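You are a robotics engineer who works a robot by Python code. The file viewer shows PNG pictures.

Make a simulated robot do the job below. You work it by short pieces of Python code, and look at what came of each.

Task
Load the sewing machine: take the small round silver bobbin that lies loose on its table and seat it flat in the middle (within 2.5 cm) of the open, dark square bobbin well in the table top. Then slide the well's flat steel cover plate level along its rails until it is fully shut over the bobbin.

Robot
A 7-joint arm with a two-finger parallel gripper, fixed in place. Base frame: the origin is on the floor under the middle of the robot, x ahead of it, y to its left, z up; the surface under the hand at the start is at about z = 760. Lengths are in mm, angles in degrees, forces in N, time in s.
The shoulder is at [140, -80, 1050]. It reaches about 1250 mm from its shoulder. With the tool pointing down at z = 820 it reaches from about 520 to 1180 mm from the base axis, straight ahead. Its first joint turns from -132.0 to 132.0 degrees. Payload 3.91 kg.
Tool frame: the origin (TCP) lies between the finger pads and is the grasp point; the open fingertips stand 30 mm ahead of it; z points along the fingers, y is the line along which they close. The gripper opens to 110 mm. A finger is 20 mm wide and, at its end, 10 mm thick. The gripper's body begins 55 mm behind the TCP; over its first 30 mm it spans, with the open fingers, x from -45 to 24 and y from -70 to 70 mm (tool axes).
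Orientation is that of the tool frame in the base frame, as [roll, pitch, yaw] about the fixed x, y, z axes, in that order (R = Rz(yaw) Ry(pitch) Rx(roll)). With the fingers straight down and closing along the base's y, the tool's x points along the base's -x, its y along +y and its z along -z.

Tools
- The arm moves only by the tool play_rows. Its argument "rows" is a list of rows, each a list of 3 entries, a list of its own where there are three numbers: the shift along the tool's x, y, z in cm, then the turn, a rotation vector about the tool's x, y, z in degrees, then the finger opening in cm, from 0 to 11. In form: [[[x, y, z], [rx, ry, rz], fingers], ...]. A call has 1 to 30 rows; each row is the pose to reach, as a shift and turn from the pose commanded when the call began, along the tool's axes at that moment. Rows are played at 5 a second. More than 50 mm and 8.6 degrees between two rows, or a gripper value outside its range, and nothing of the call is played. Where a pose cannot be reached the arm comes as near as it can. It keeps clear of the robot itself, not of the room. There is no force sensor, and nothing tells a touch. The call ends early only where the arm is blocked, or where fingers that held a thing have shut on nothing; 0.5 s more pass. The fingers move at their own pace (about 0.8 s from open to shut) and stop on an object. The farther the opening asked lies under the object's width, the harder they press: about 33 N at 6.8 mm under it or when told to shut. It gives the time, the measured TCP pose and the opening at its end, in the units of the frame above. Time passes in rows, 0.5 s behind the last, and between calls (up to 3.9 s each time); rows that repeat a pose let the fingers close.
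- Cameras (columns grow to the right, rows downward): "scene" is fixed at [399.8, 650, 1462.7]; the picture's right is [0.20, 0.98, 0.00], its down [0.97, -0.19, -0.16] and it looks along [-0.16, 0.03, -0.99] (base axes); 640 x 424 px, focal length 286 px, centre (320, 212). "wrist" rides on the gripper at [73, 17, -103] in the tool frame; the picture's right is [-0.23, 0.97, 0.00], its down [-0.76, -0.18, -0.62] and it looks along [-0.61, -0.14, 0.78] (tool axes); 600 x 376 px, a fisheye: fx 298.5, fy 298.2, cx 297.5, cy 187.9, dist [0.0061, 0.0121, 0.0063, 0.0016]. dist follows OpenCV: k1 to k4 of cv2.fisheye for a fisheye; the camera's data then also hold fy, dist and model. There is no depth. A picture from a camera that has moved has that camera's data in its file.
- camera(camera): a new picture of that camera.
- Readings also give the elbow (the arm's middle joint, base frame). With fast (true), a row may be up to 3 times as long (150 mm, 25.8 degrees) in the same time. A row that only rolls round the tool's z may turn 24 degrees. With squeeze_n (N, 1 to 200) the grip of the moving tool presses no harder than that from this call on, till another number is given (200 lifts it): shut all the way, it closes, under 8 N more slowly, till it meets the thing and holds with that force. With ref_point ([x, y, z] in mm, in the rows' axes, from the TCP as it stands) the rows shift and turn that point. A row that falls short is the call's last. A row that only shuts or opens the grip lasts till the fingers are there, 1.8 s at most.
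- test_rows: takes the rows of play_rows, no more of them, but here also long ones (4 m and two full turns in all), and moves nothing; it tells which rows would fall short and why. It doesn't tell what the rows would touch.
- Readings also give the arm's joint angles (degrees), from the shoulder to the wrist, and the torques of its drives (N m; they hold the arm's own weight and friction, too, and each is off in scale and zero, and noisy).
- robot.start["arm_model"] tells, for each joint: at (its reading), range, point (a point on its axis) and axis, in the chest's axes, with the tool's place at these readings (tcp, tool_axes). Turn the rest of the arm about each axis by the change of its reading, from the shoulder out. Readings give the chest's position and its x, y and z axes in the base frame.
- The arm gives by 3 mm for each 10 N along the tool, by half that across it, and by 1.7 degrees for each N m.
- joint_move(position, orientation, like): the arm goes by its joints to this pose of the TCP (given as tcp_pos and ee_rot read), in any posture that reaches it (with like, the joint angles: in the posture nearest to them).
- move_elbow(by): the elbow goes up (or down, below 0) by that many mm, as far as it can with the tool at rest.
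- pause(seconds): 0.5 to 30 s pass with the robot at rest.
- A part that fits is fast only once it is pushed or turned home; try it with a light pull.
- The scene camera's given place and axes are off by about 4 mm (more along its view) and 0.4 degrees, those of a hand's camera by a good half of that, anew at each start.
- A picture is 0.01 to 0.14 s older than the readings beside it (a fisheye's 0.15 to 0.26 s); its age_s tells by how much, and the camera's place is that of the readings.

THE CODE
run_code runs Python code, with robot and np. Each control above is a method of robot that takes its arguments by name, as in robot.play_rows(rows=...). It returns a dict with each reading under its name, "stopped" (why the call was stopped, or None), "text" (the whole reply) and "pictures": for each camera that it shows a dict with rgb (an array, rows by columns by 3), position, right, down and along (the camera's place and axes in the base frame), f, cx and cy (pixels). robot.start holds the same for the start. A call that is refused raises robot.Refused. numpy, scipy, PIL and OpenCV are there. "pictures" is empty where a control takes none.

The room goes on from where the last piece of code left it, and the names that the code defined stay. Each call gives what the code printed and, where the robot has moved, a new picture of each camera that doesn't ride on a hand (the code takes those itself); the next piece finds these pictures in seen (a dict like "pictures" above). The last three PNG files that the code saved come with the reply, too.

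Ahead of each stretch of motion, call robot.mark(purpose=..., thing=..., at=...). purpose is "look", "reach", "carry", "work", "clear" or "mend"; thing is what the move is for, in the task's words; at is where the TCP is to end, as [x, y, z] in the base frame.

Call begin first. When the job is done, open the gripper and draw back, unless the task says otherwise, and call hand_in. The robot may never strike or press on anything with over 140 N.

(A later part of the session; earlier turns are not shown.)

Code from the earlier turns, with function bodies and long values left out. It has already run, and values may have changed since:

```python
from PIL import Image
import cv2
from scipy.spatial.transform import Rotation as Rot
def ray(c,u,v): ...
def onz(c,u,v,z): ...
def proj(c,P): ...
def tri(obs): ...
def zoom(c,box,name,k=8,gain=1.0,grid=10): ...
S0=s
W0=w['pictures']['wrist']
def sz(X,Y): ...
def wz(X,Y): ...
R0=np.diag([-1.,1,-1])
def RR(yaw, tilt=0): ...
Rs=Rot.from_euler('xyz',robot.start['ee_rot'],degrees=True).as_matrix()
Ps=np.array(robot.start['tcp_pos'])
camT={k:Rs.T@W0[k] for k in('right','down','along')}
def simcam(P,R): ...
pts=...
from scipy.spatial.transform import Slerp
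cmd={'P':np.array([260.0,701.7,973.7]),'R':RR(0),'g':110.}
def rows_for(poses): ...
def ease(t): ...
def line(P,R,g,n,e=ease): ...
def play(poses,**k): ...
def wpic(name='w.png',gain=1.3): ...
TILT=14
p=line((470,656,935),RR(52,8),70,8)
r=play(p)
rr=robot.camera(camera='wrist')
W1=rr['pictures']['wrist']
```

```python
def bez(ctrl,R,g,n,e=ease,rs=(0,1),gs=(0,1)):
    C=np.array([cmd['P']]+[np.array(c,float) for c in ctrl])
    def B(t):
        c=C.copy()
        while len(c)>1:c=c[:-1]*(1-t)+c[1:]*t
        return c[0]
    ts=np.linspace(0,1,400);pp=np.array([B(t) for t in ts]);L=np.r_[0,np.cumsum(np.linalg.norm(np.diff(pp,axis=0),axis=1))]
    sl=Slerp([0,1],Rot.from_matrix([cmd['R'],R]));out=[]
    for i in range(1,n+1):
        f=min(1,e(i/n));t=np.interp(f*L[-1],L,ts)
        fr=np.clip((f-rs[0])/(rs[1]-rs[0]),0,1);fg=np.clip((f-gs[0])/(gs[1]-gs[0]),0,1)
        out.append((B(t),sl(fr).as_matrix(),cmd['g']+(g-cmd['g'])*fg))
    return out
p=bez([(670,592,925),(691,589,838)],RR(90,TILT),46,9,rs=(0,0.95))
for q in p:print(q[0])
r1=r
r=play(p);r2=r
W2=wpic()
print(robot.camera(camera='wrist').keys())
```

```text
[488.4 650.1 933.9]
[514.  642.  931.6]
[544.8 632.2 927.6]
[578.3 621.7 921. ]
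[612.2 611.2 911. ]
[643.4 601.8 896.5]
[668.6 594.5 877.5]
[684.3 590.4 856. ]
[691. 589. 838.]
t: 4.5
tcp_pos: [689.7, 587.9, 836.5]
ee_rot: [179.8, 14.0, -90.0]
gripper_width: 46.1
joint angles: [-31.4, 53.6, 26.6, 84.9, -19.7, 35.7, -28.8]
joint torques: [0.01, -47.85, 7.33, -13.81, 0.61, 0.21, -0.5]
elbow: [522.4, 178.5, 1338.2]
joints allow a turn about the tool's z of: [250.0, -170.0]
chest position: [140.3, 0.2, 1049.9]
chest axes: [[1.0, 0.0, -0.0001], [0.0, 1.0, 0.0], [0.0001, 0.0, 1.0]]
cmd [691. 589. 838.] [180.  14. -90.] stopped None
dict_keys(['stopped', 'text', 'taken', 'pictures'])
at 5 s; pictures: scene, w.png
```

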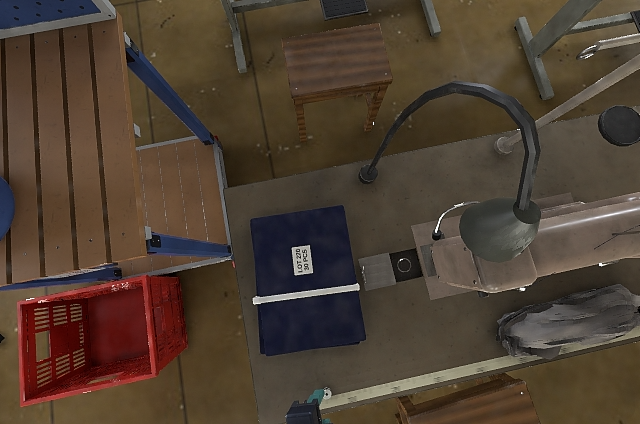

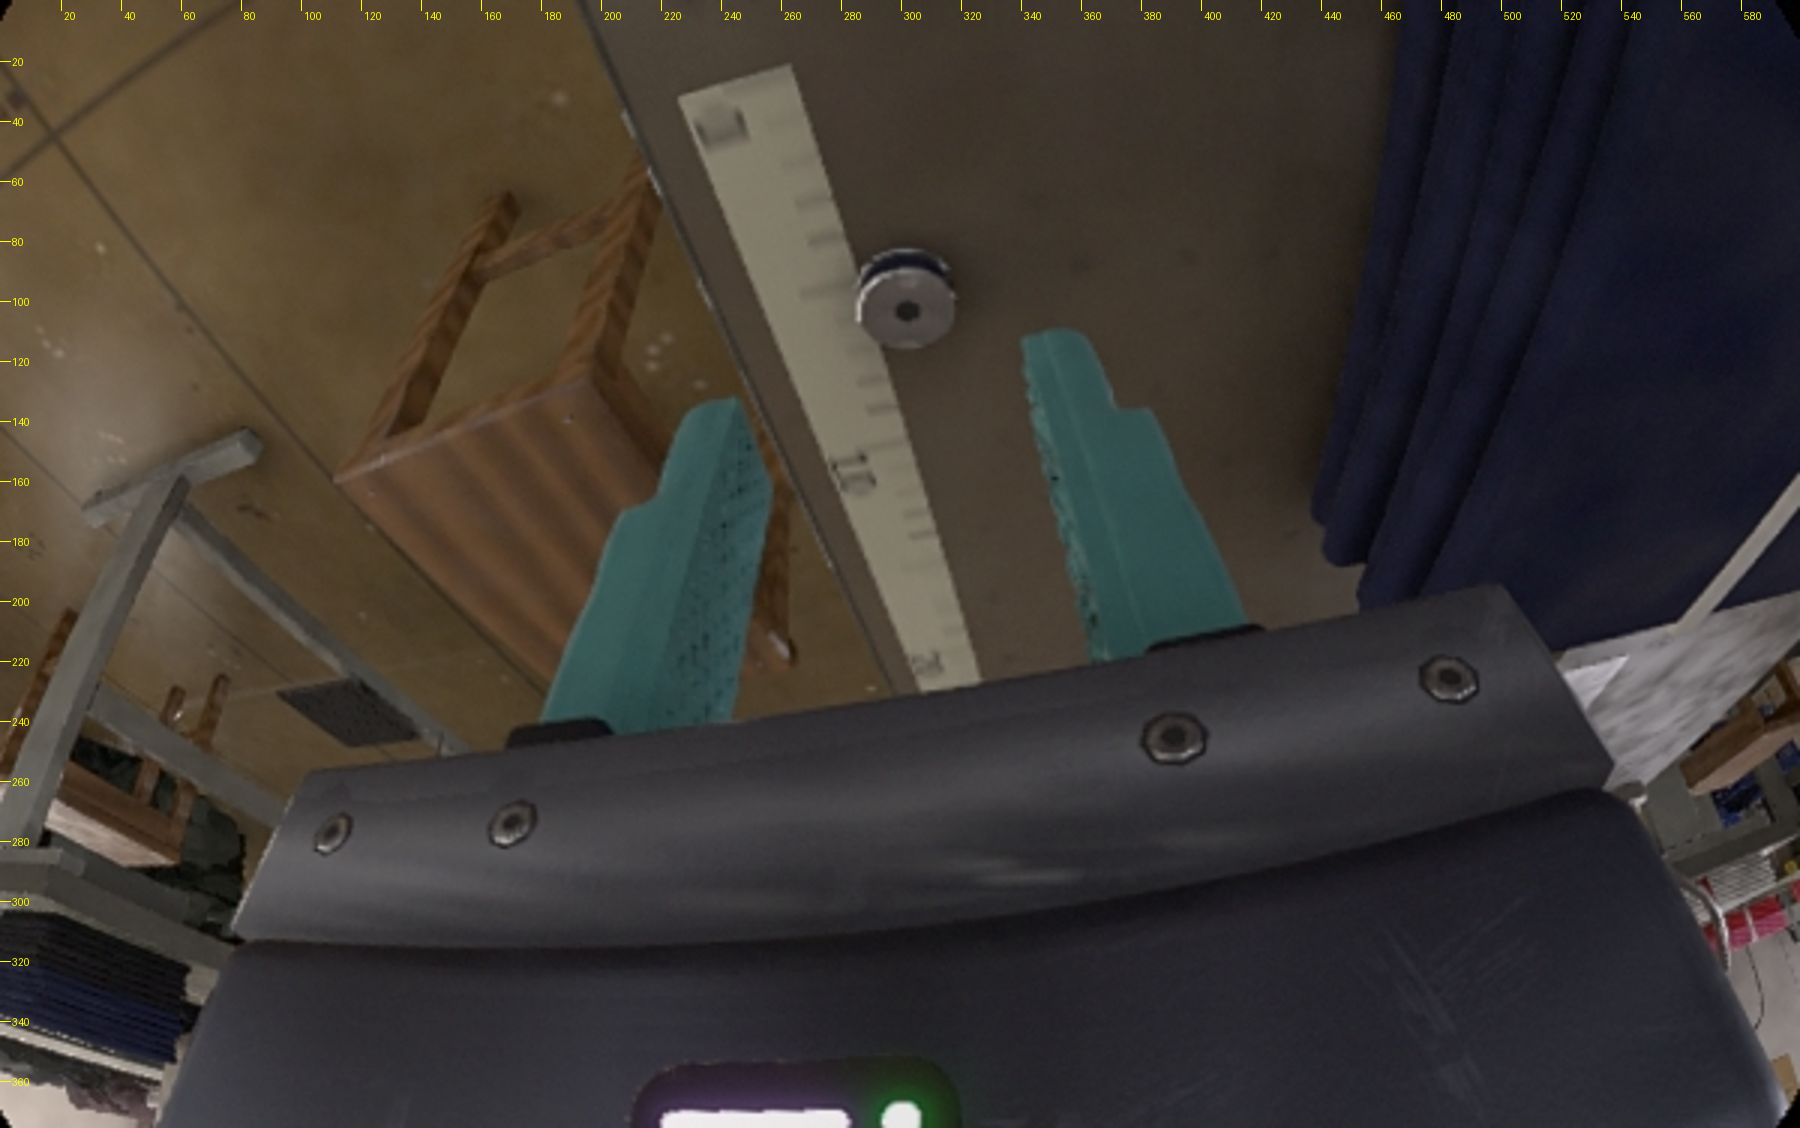

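```python
from PIL import ImageDraw
def poseof(r): return np.array(r['tcp_pos']),Rot.from_euler('xyz',r['ee_rot'],degrees=True).as_matrix()
def tiles(items,name,h=12,k=16,gain=1.5,cols=4):
    n=len(items);W=2*h*k;out=Image.new('RGB',(W*min(cols,n),W*((n+cols-1)//cols)))
    for i,(c,u,v) in enumerate(items):
        u0,v0=int(round(u))-h,int(round(v))-h
        a=255*(c['rgb']/255.)**(1/gain)
        im=Image.fromarray(a.astype(np.uint8)).crop((u0,v0,u0+2*h,v0+2*h)).resize((W,W),Image.BICUBIC)
        d=ImageDraw.Draw(im);X,Y=(u-u0+.5)*k,(v-v0+.5)*k
        d.line([X-6,Y,X+6,Y],fill='red');d.line([X,Y-6,X,Y+6],fill='red');d.text((4,4),f'{i}: {u:.1f},{v:.1f}',fill='yellow');d.rectangle([0,0,W-1,W-1],outline='white')
        out.paste(im,((i%cols)*W,(i//cols)*W))
    out.save(name)
it=[]
for c,r_ in((W0,robot.start),(W1,r1),(W2,r2)):
    P,R=poseof(r_);g=r_['gripper_width']
    for sy in(-1,1):
        for sx in(1,-1):
            it.append((c,*proj(c,P+R@np.array([10*sx,sy*g/2,30]))))
tiles(it,'a.png')
tiles([(W2,302,103.3),(W2,263.3,21),(W2,225.5,32.3),(W1,110.5,144),(W1,107,155.5),(W1,441.5,98.5),(W1,42.5,126.5),(S0,224.5,188.5),(W0,80.3,55.5),(W0,459.5,110.7),(W0,498.7,139.7),(S0,419.5,245.5)],'b.png')
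zoom(W2,(272,72,332,127),'c.png',k=20,gain=1.4,grid=5)
print(tri([(S0,326.2,393.8),(W2,302,103.3)]),tri([(W1,149,163.5),(W2,302,103.3)]),onz(W2,302,103.3,771))
print(tri([(S0,302.3,401.8),(W2,263.3,21)]),tri([(W1,110.5,144),(W2,263.3,21)]))
print(tri([(S0,304.4,412.7),(W2,225.5,32.3)]),tri([(W1,107,155.5),(W2,225.5,32.3)]))
```

```text
(array([688.2, 604. , 765.1]), [4.2, 4.2]) (array([685.5, 603.5, 765.2]), [2.0, 2.0]) [683.9 597.1 771. ]
(array([696.5, 547.4, 759.3]), [4.1, 4.1]) (array([694. , 547.1, 758.2]), [1.9, 1.9])
(array([719.6, 548. , 756.8]), [4.5, 4.5]) (array([716.1, 547.4, 758.5]), [2.1, 2.1])
at 5 s; pictures: a.png, b.png, c.png
```

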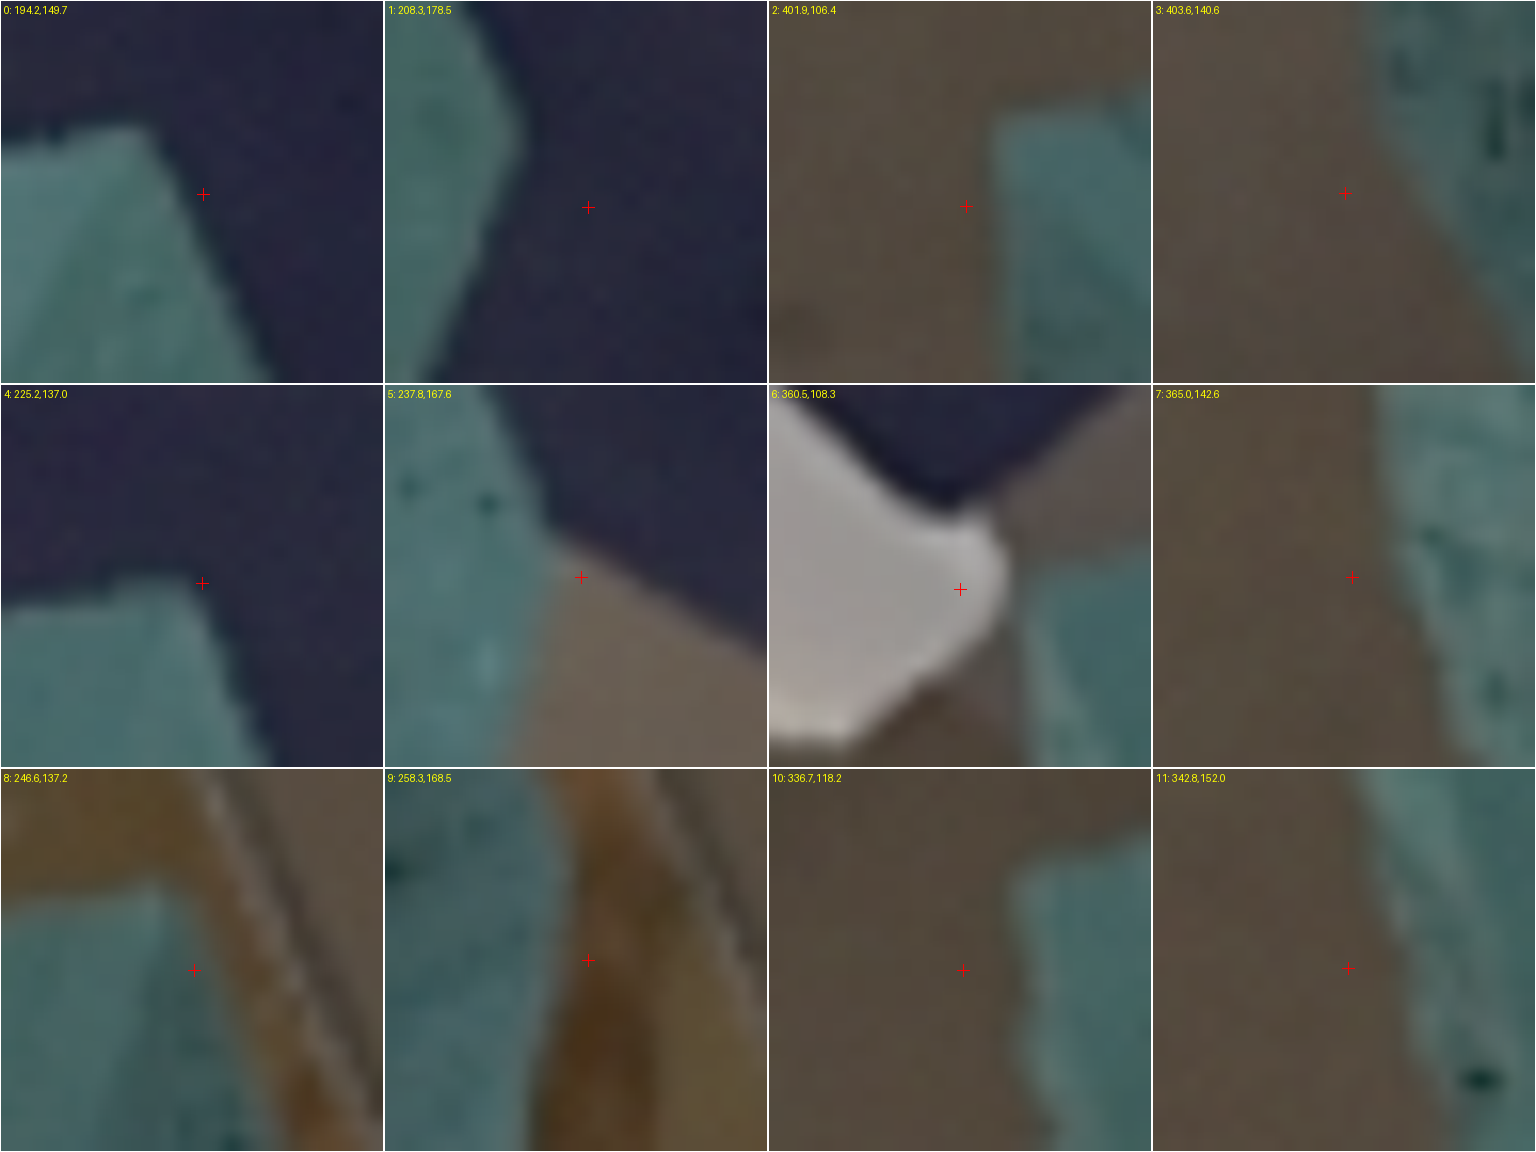

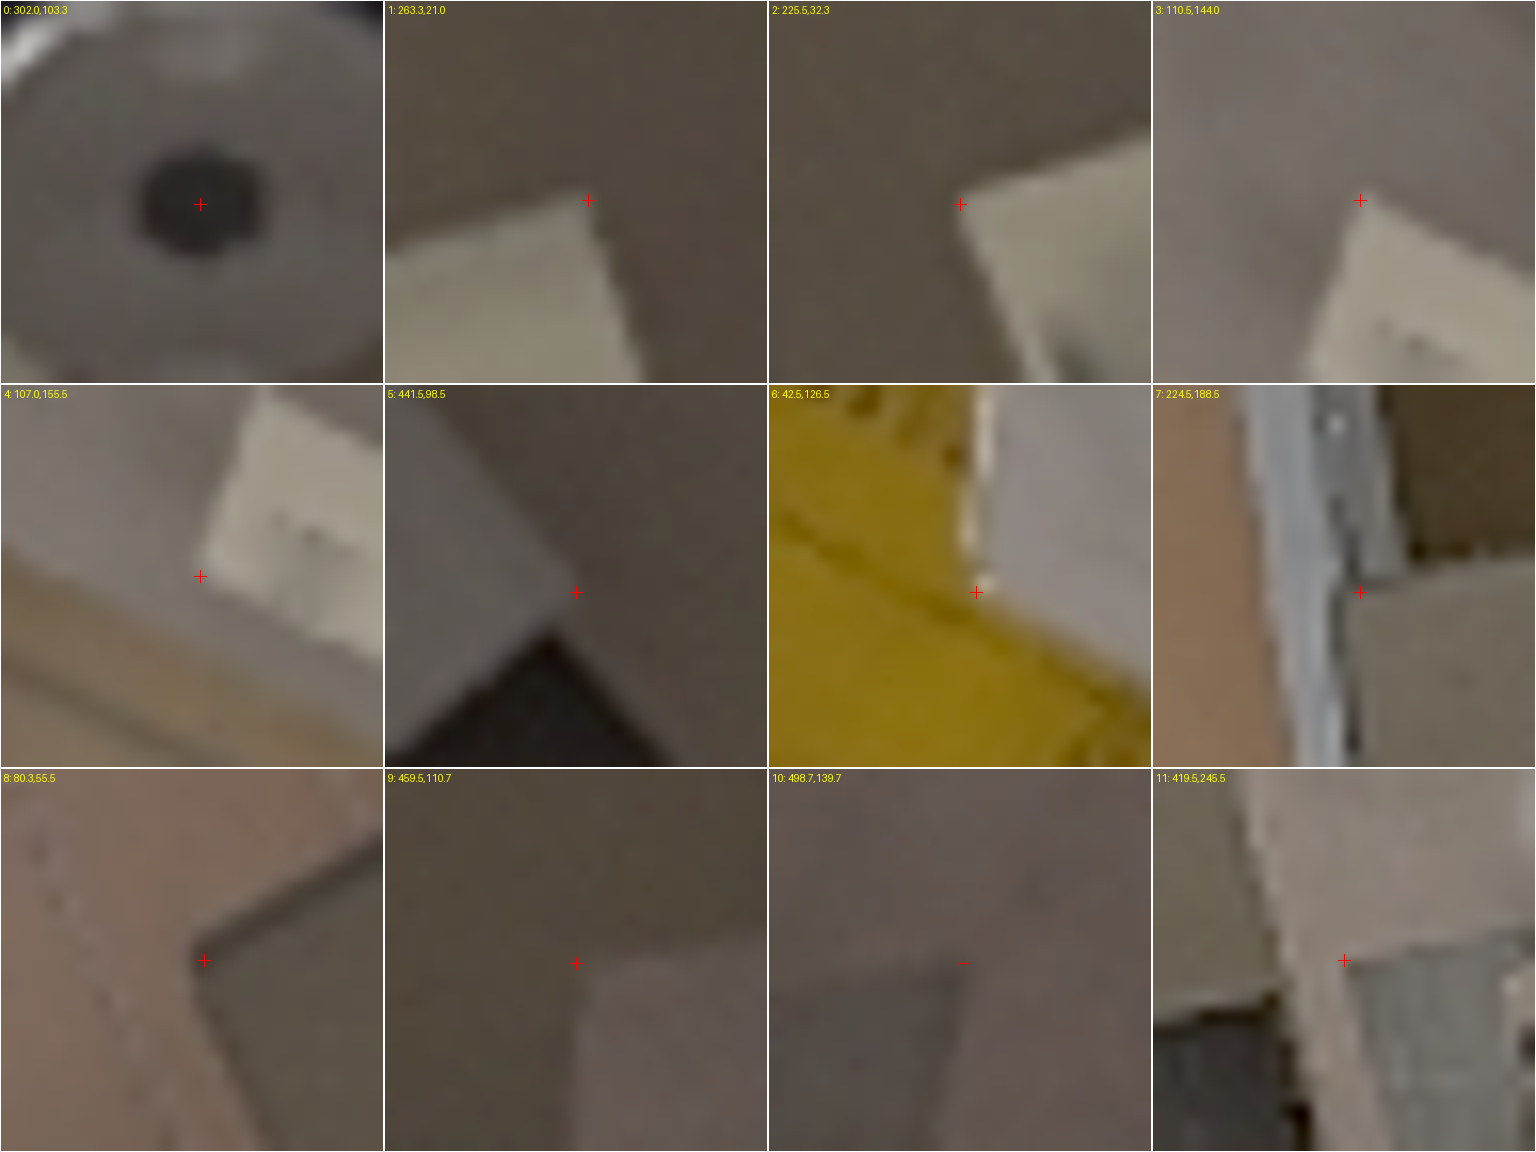

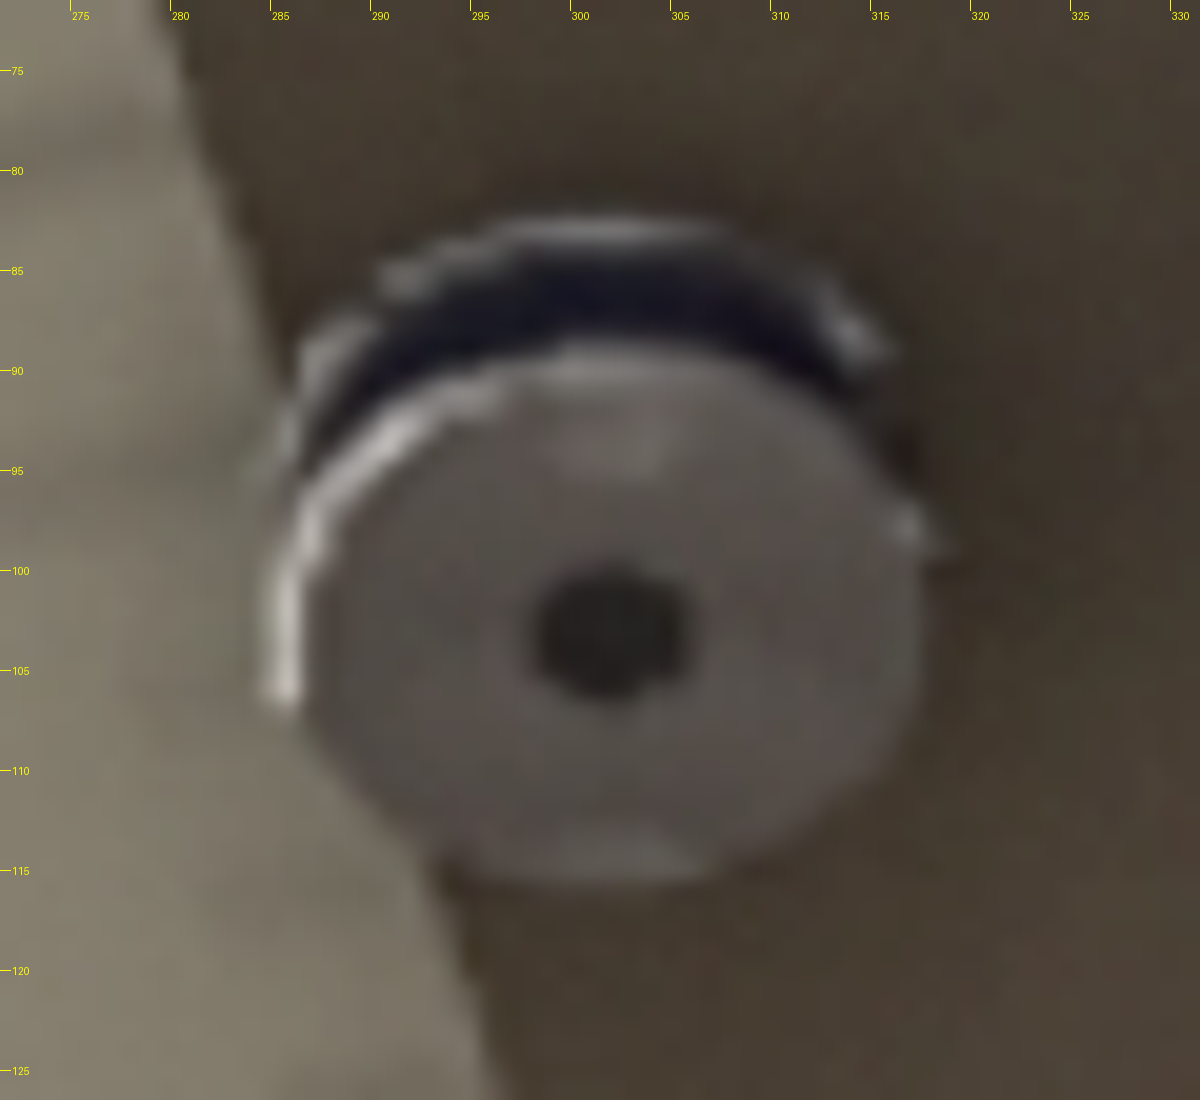

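```python
np.set_printoptions(precision=2,suppress=True,linewidth=150)
def CM(c): return np.array([c['right'],c['down'],c['along']]).T
for c,r_ in((W0,robot.start),(W1,r1),(W2,r2)):
    P,R=poseof(r_);print(R.T@(c['position']-P),(R.T@CM(c)).T.round(4).tolist())
print(r2['pictures'].keys(), {k:v for k,v in r2['pictures'].get('wrist',{}).items() if k!='rgb'}, W2['position'])
W2b=robot.camera(camera='wrist')['pictures']['wrist'];print(W2b['position'],CM(W2b).T.round(4).tolist(),CM(W2).T.round(4).tolist())
print(cv2.phaseCorrelate(W2['rgb'][10:125,220:335].mean(2),W2b['rgb'][10:125,220:335].mean(2)))
```

```text
[  74.85   17.23 -102.77] [[-0.2284, 0.9735, -0.0005], [-0.7607, -0.1787, -0.6239], [-0.6076, -0.1422, 0.7814]]
[  72.6    18.04 -104.38] [[-0.2277, 0.9737, -0.0004], [-0.7619, -0.1785, -0.6226], [-0.6063, -0.1415, 0.7825]]
[  74.57   18.46 -102.21] [[-0.2279, 0.9737, -0.0007], [-0.7617, -0.1788, -0.6229], [-0.6066, -0.1413, 0.7823]]
dict_keys([]) {} [671.6 490.8 917.7]
[671.6 490.8 917.7] [[-0.9737, 0.2201, 0.0591], [0.181, 0.5885, 0.788], [0.1386, 0.778, -0.6128]] [[-0.9737, 0.2201, 0.0591], [0.181, 0.5885, 0.788], [0.1386, 0.778, -0.6128]]
((-0.02420370267205385, 0.007679238579399339), 0.9881743569641811)
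at 5 s; pictures: none, as the robot has not moved
```

```python
from scipy.optimize import least_squares
camP=np.array([73.,17,-103]);camR=np.array([[-0.228,0.9737,0],[-0.7615,-0.1783,-0.6232],[-0.6068,-0.1421,0.782]]).T
u_,_,v_=np.linalg.svd(camR);camR=u_@v_
def setcam(c,P,M):
    d={k:c[k] for k in c};d['position']=P;d['right'],d['down'],d['along']=M.T;return d
def adj(c,*ds):
    P=np.array(c['position'],float);M=CM(c)
    for d in ds:
        P=P+M@d[:3];M=M@Rot.from_rotvec(d[3:],degrees=True).as_matrix()
    return setcam(c,P,M)
def tcp_of(c):
    R=CM(c)@camR.T;return c['position']-R@camP,R
for c in(W0,W1,W2):print(tcp_of(c)[0])
CT=setcam(W0,camP,camR)
cams={'S':S0,'W0':W0,'W1':W1,'W2':W2}
# name: (height above the table or None, sigma, observations)
PT={'bob':(11,2,{'S':(326.2,393.8),'W1':(149,163.5),'W2':(302,103.2)}),
'tapeA':(0.3,.4,{'S':(302.3,401.8),'W1':(110.6,143.3),'W2':(263.3,20.3)}),
'tapeB':(0.3,.4,{'S':(304.4,412.7),'W1':(106.8,155.5),'W2':(225.2,31.8)}),
'pl00':(2,1.5,{'S':sz(254,535),'W0':(353.7,163.7)}),
'pl01':(2,1.5,{'S':sz(528,474),'W0':(409.8,154),'W1':(441.7,98.4)}),
'pl11':(2,1.5,{'S':sz(596,760),'W0':(410.3,198)}),
'pl10':(2,1.5,{'S':sz(324,818),'W0':(358.8,207.3)}),
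'bed':(0.3,.6,{'S':sz(729,233),'W0':(460,110.7),'W1':(501.5,107)}),
'np0':(0.5,.6,{'S':(419.6,245.6),'W1':(471.8,136)}),
'np1':(0.5,.6,{'W0':(498.9,139.5),'W1':(488.4,159)}),
'tc':(0,.5,{'S':(223.8,188.4),'W0':(80.3,56.3)}),
'ring':(-14,8,{'S':sz(668,585),'W1':(427.5,128.5)}),
'lab0':(65,30,{'S':(875/3-.5,741/3-.5),'W0':wz(555,458)}),
'lab1':(65,30,{'S':(941/3-.5,819/3-.5),'W0':wz(674,548)}),
'spot0':(0,.2,{'S':sz(632,358),'W1':(471.7,103.3)}),
'spot1':(0,.2,{'S':sz(608,220),'W1':(497,84.7)}),
}
FT=[(110,-1,1,190.8,145.4),(110,-1,-1,204.5,174.2),(110,1,1,403.5,100.8),(110,1,-1,405,136.3),(70.2,-1,1,224.6,136.6),(70.2,1,1,364.2,107.3),(46.1,-1,1,245.3,131.5),(46.1,-1,-1,257.4,162.2),(46.1,1,1,339.5,112.2)]
def BA(zs=3.,verbose=True):
    names=list(PT);wn=[k for k in cams if k!='S']
    def unpack(x):
        he,sc,zt,fg=x[:6],x[6:12],x[12],x[13:16];o=16
        dw={k:x[o+6*i:o+6*i+6] for i,k in enumerate(wn)};o+=6*len(wn)
        X={k:x[o+3*i:o+3*i+3] for i,k in enumerate(names)}
        cc={k:adj(cams[k],dw[k],he) for k in wn};cc['S']=adj(cams['S'],sc);cc['T']=adj(CT,he)
        return he,sc,zt,fg,dw,X,cc
    def f(x):
        he,sc,zt,fg,dw,X,cc=unpack(x)
        R=[he/np.array([1.6]*3+[.22]*3),sc/np.array([3,3,6,.35,.35,.35]),[(zt-760)/zs],fg/np.array([.5,1,.5])]
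        for k in wn:R.append(dw[k]/np.array([.6]*3+[.08]*3))
        for k in names:
            h,sg,ob=PT[k];R.append([(X[k][2]-zt-h)/sg])
            for cn,uv in ob.items():R.append((proj(cc[cn],X[k])-uv)/(.4 if cn=='S' else .6))
        for g,sy,sx,u,v in FT:R.append((proj(cc['T'],[(10+fg[0])*sx,sy*(g/2+fg[1]),30+fg[2]])-(u,v))/.8)
        return np.concatenate(R)
    x0=np.r_[np.zeros(12),760,np.zeros(3+6*len(wn)),np.concatenate([onz(cams[list(PT[k][2])[0]],*list(PT[k][2].values())[0],760+PT[k][0]) for k in names])]
    s_=least_squares(f,x0,loss='soft_l1',f_scale=2)
    he,sc,zt,fg,dw,X,cc=unpack(s_.x);sd=np.sqrt(np.diag(np.linalg.inv(s_.jac.T@s_.jac)))
    print('cost',round(s_.cost,1),len(s_.fun)-len(x0),'he',he,'sc',sc,'zt',round(zt,2),'+-',round(sd[12],2),'fg',fg)
    if verbose:
        for k in wn:print(k,dw[k])
        for i,k in enumerate(names):print(k,X[k],sd[16+6*len(wn)+3*i:][:3])
    return cc,X,zt
cc,X,zt=BA(20)
cc,X,zt=BA(.5)
```

```text
[258.36 701.72 973.25]
[470.21 658.1  933.26]
[688.14 586.55 835.33]
cost 17.1 60 he [ 0.95  1.02  1.38  0.09 -0.15 -0.03] sc [-0.55 -1.25  2.29  0.3   0.06  0.38] zt 757.38 +- 1.32 fg [-0.15  0.72  0.  ]
W0 [-0.11  0.01 -0.04 -0.01 -0.02 -0.  ]
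W1 [-0.19 -1.11 -0.12  0.09 -0.03  0.04]
W2 [-0.32  1.24  0.28 -0.05 -0.01 -0.01]
bob [685.   604.02 765.91] [0.78 1.04 1.39]
tapeA [693.6  547.9  757.63] [0.82 0.98 1.34]
tapeB [715.93 548.14 757.78] [0.91 1.01 1.36]
pl00 [410.76 740.54 758.05] [1.17 1.04 1.88]
pl01 [410.41 816.41 759.03] [0.92 1.16 1.61]
pl11 [487.05 816.37 759.32] [1.18 1.27 1.8 ]
pl10 [486.89 740.4  759.32] [1.14 1.2  1.81]
bed [358.26 886.79 757.88] [1.02 1.32 1.4 ]
np0 [410.69 895.29 757.84] [1.06 1.49 1.44]
np1 [411.3  954.2  757.96] [1.17 1.74 1.42]
tc [171.74 448.37 757.44] [1.41 1.63 1.39]
ring [448.14 849.47 745.55] [1.   1.87 2.69]
lab0 [354.42 594.72 826.02] [1.13 1.12 1.97]
lab1 [418.8  629.99 824.65] [1.16 0.98 1.95]
spot0 [386.35 851.9  757.38] [1.03 1.31 1.34]
spot1 [348.34 854.76 757.37] [1.11 1.34 1.34]
cost 18.9 60 he [ 1.1   0.95  0.5  -0.05 -0.2  -0.  ] sc [-0.56 -1.6   1.84  0.26  0.05  0.44] zt 759.65 +- 0.5 fg [-0.13  0.89 -0.25]
W0 [-0.15  0.32 -0.01 -0.04 -0.03  0.  ]
W1 [-0.22 -0.85 -0.37  0.08 -0.03  0.04]
W2 [-0.09  1.67  0.37 -0.06 -0.   -0.01]
bob [684.73 603.58 767.7 ] [0.75 1.07 1.02]
tapeA [693.12 547.55 759.85] [0.77 1.02 0.62]
tapeB [715.31 547.76 760.02] [0.84 1.05 0.63]
pl00 [410.91 740.04 760.23] [1.17 1.02 1.49]
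pl01 [410.65 815.71 761.15] [0.91 1.11 1.14]
pl11 [487.12 815.61 761.58] [1.18 1.22 1.32]
pl10 [486.9  739.82 761.61] [1.14 1.17 1.32]
bed [358.66 885.87 760.08] [0.99 1.22 0.74]
np0 [411.03 894.3  760.11] [1.04 1.39 0.77]
np1 [411.6  953.06 760.21] [1.16 1.64 0.76]
tc [172.16 448.98 759.68] [1.39 1.59 0.7 ]
ring [448.34 848.6  747.85] [1.   1.81 2.37]
lab0 [354.55 594.56 827.7 ] [1.13 1.11 1.74]
lab1 [418.84 629.73 826.54] [1.16 0.98 1.66]
spot0 [386.73 851.   759.65] [1.01 1.22 0.54]
spot1 [348.86 853.85 759.64] [1.07 1.25 0.54]
at 5 s; pictures: none, as the robot has not moved
```

```python
robot.mark(purpose='reach',thing='bobbin',at=[686,599,793])
r3=play(line((686.2,599.2,793),RR(90,TILT),36,5))
W3=wpic()
print(tcp_of(W3)[0])
zoom(W3,(230,90,380,190),'c.png',k=10,gain=1.4)
```

```text
t: 6.0
tcp_pos: [685.6, 601.1, 792.0]
ee_rot: [179.8, 13.9, -90.1]
gripper_width: 36.2
joint angles: [-33.3, 57.2, 25.2, 83.3, -20.5, 33.6, -28.0]
joint torques: [-0.71, -48.56, 8.48, -13.01, 0.57, 0.37, -0.63]
elbow: [528.1, 198.0, 1307.7]
joints allow a turn about the tool's z of: [250.0, -170.0]
chest position: [140.3, 0.2, 1049.9]
chest axes: [[1.0, 0.0, -0.0001], [0.0, 1.0, 0.0], [0.0001, 0.0, 1.0]]
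cmd [686.2 599.2 793. ] [180.  14. -90.] stopped None
[683.99 601.1  792.38]
at 6 s; pictures: scene, w.png, c.png
```

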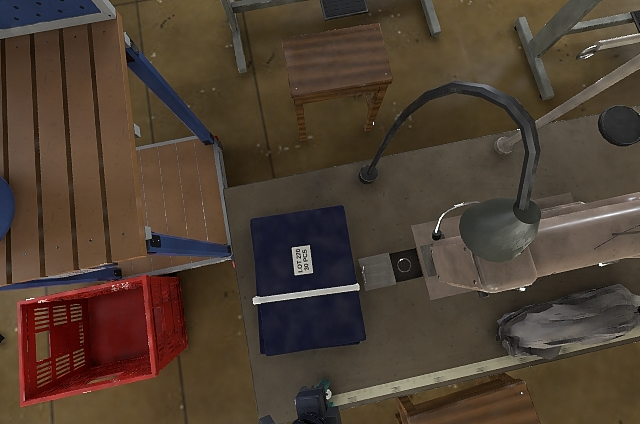

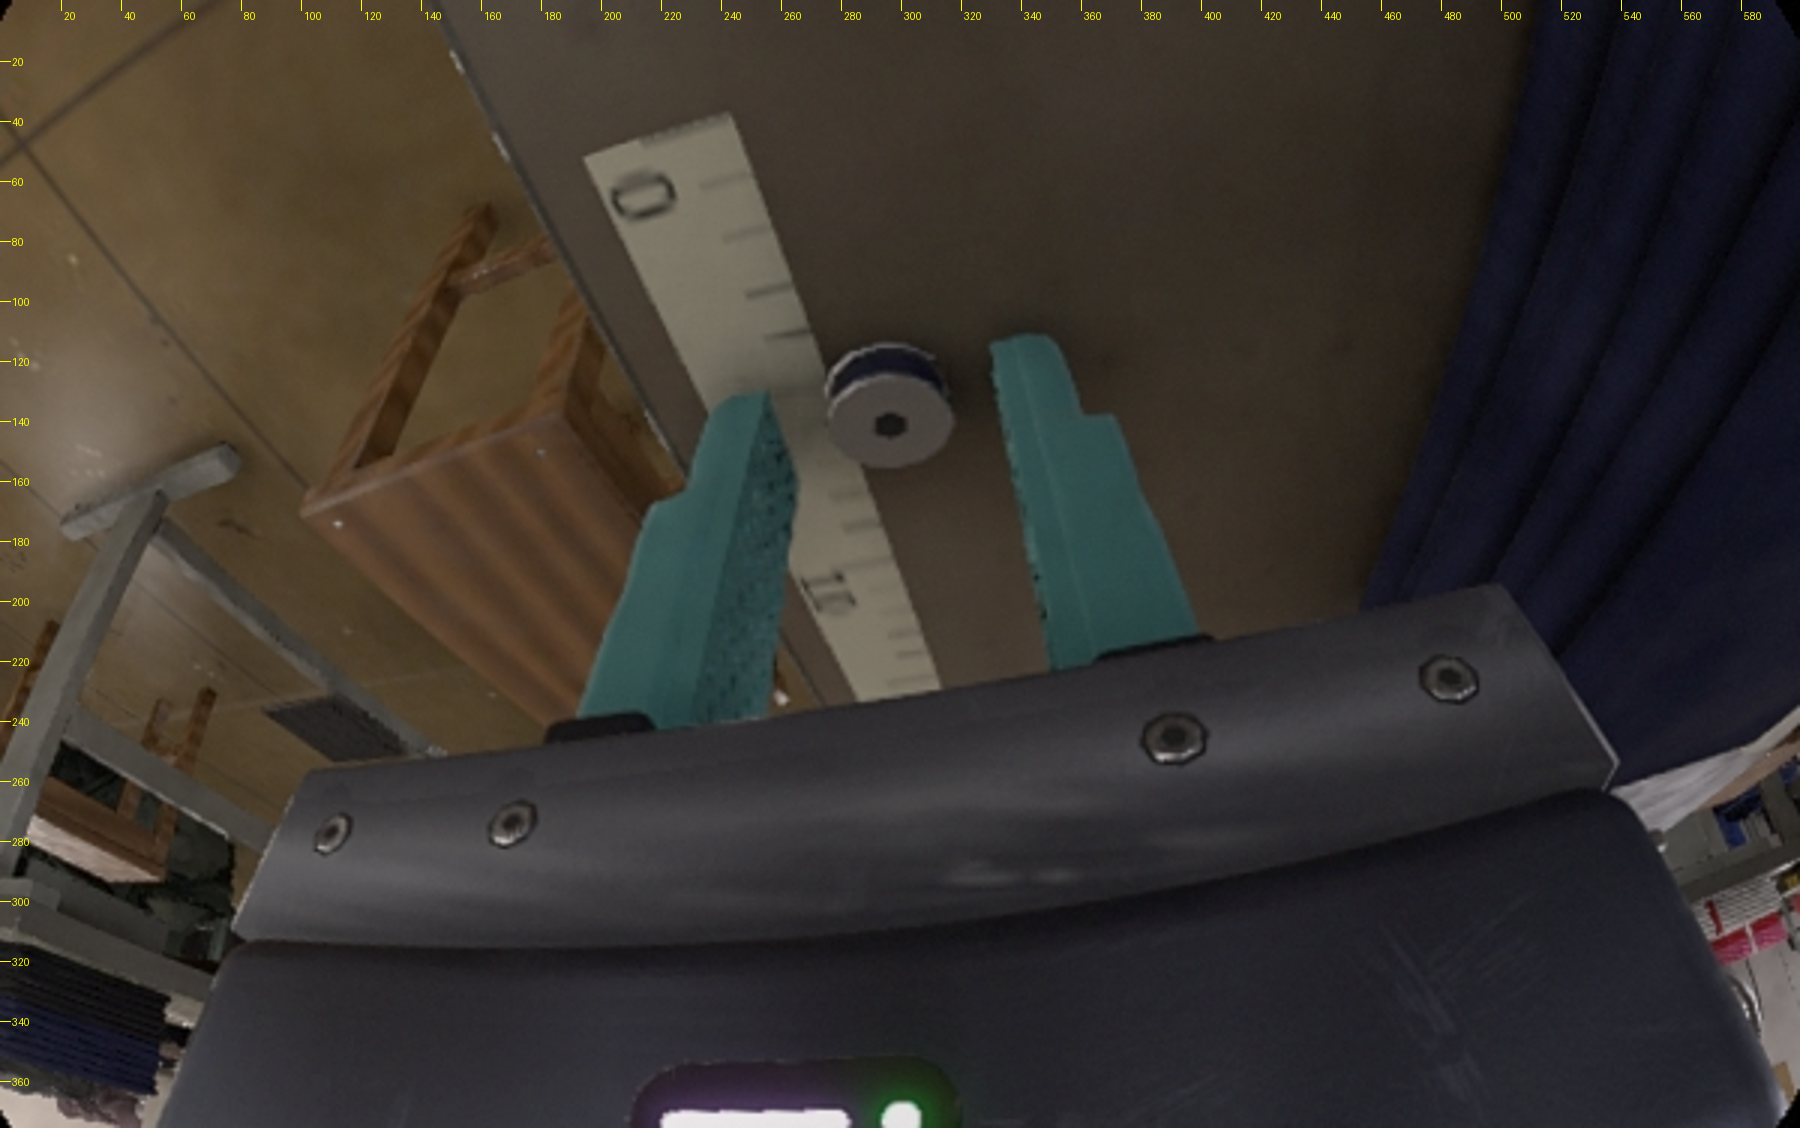

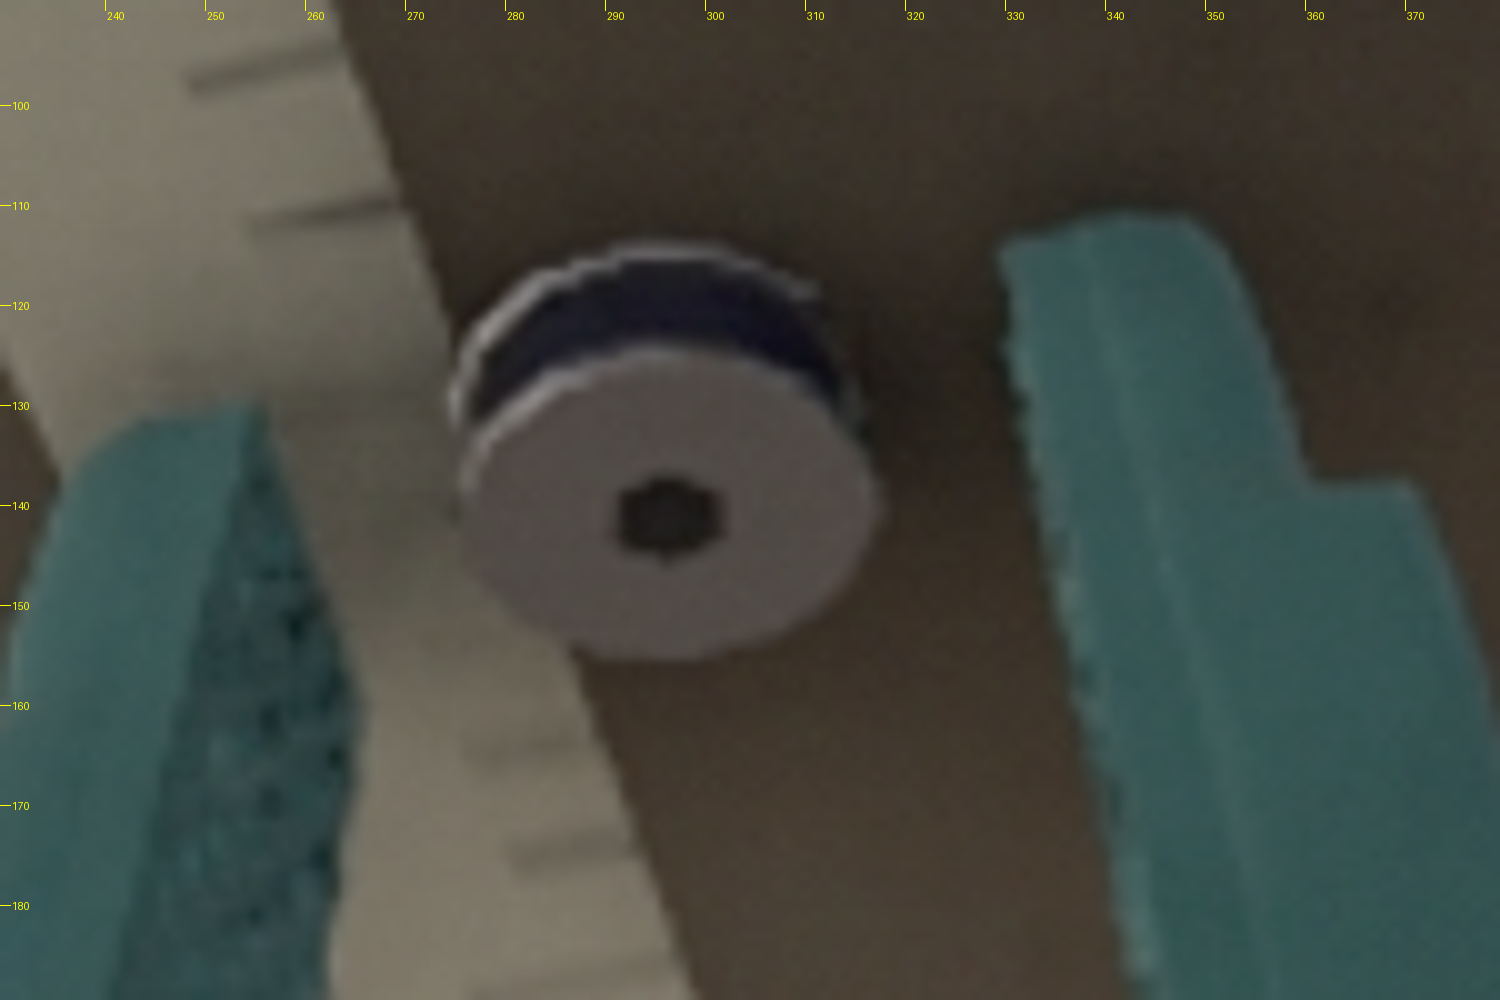

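```python
cams['W3']=W3
PT['bob'][2]['W3']=(296.2,141.2);PT['bob']=(9,2,PT['bob'][2])
PT['tapeA'][2]['W3']=(243,36.5);PT['tapeB'][2]['W3']=(193.8,52)
FT+=[(36.1,-1,1,255.8,129.3),(36.1,-1,-1,266.2,160),(36.1,1,1,329.2,114)]
tiles([(W3,243,36.5),(W3,193.8,52)],'a.png')
cc,X,zt=BA(3)
def in_tool(cn,Pw):
    c=cc[cn];q=CM(c).T@(np.array(Pw)-c['position']);return cc['T']['position']+CM(cc['T'])@q
def from_tool(cn,Pt):
    c=cc[cn];q=CM(cc['T']).T@(np.array(Pt)-cc['T']['position']);return c['position']+CM(c)@q
print('bob top in tool',in_tool('W3',X['bob']),'low corner',from_tool('W3',(10,0,30)),'tcp',from_tool('W3',(0,0,0)))
print('diam',np.linalg.norm(onz(cc['W3'],275.2,141.5,X['bob'][2])-onz(cc['W3'],317.5,140.5,X['bob'][2])))
```

```text
cost 22.2 72 he [ 0.67  0.82  1.31 -0.03 -0.02 -0.05] sc [-0.44 -1.35  3.21  0.28  0.11  0.3 ] zt 758.9 +- 1.11 fg [-0.24  0.67 -0.06]
W0 [-0.05  0.12 -0.04 -0.02 -0.01 -0.01]
W1 [-0.04 -0.74 -0.08  0.07 -0.01  0.04]
W2 [ 0.41  2.71  0.67 -0.08  0.02  0.01]
W3 [-0.75 -0.56 -0.47  0.03 -0.03 -0.01]
bob [684.43 605.41 767.31] [0.6  0.94 1.12]
tapeA [693.06 549.52 759.17] [0.65 0.82 1.14]
tapeB [715.17 549.6  759.26] [0.77 0.85 1.16]
pl00 [410.79 741.   759.53] [1.14 1.01 1.76]
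pl01 [410.41 816.65 760.42] [0.89 1.12 1.46]
pl11 [486.79 816.74 760.92] [1.15 1.24 1.64]
pl10 [486.71 740.97 760.91] [1.11 1.16 1.65]
bed [358.23 886.75 759.39] [0.98 1.27 1.21]
np0 [410.55 895.34 759.38] [1.03 1.44 1.25]
np1 [411.05 954.23 759.51] [1.15 1.69 1.23]
tc [172.99 449.82 758.93] [1.28 1.54 1.2 ]
ring [447.99 849.68 747.12] [0.98 1.84 2.57]
lab0 [354.73 595.42 826.94] [1.08 1.07 1.88]
lab1 [418.89 630.7  825.77] [1.12 0.95 1.85]
spot0 [386.35 851.95 758.9 ] [0.99 1.27 1.13]
spot1 [348.44 854.72 758.9 ] [1.07 1.3  1.13]
bob top in tool [ 0.91  0.07 25.35] low corner [684.49 597.7  760.6 ] tcp [684.6  600.19 792.13]
diam 20.800948595900362
at 6 s; pictures: a.png
```

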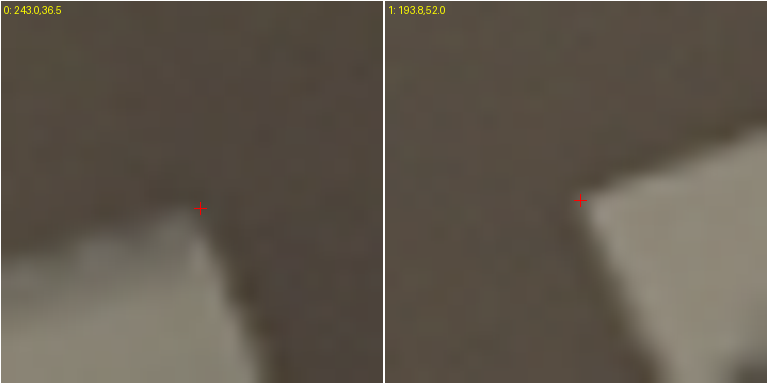

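```python
Pg=np.array([686.2,599.6,792.0]);Rg=RR(90,TILT)
robot.mark(purpose='reach',thing='bobbin',at=Pg.tolist())
r4=play([(Pg,Rg,30),(Pg,Rg,0)],squeeze_n=18)
W4=wpic()
print(tcp_of(W4)[0])
zoom(W4,(230,90,380,190),'c.png',k=10,gain=1.4)
```

```text
t: 7.4
tcp_pos: [685.9, 600.1, 792.5]
ee_rot: [179.8, 14.0, -90.1]
gripper_width: 19.5
joint angles: [-33.2, 57.2, 25.2, 83.3, -20.5, 33.5, -28.0]
joint torques: [0.37, -47.71, 9.01, -12.69, 0.57, 0.38, -0.39]
elbow: [528.1, 198.0, 1307.7]
joints allow a turn about the tool's z of: [250.0, -170.0]
chest position: [140.3, 0.2, 1049.9]
chest axes: [[1.0, 0.0, -0.0001], [0.0, 1.0, 0.0], [0.0001, 0.0, 1.0]]
cmd [686.2 599.6 792. ] [-180.   14.  -90.] stopped None
[684.68 600.87 792.03]
at 7 s; pictures: scene, w.png, c.png
```

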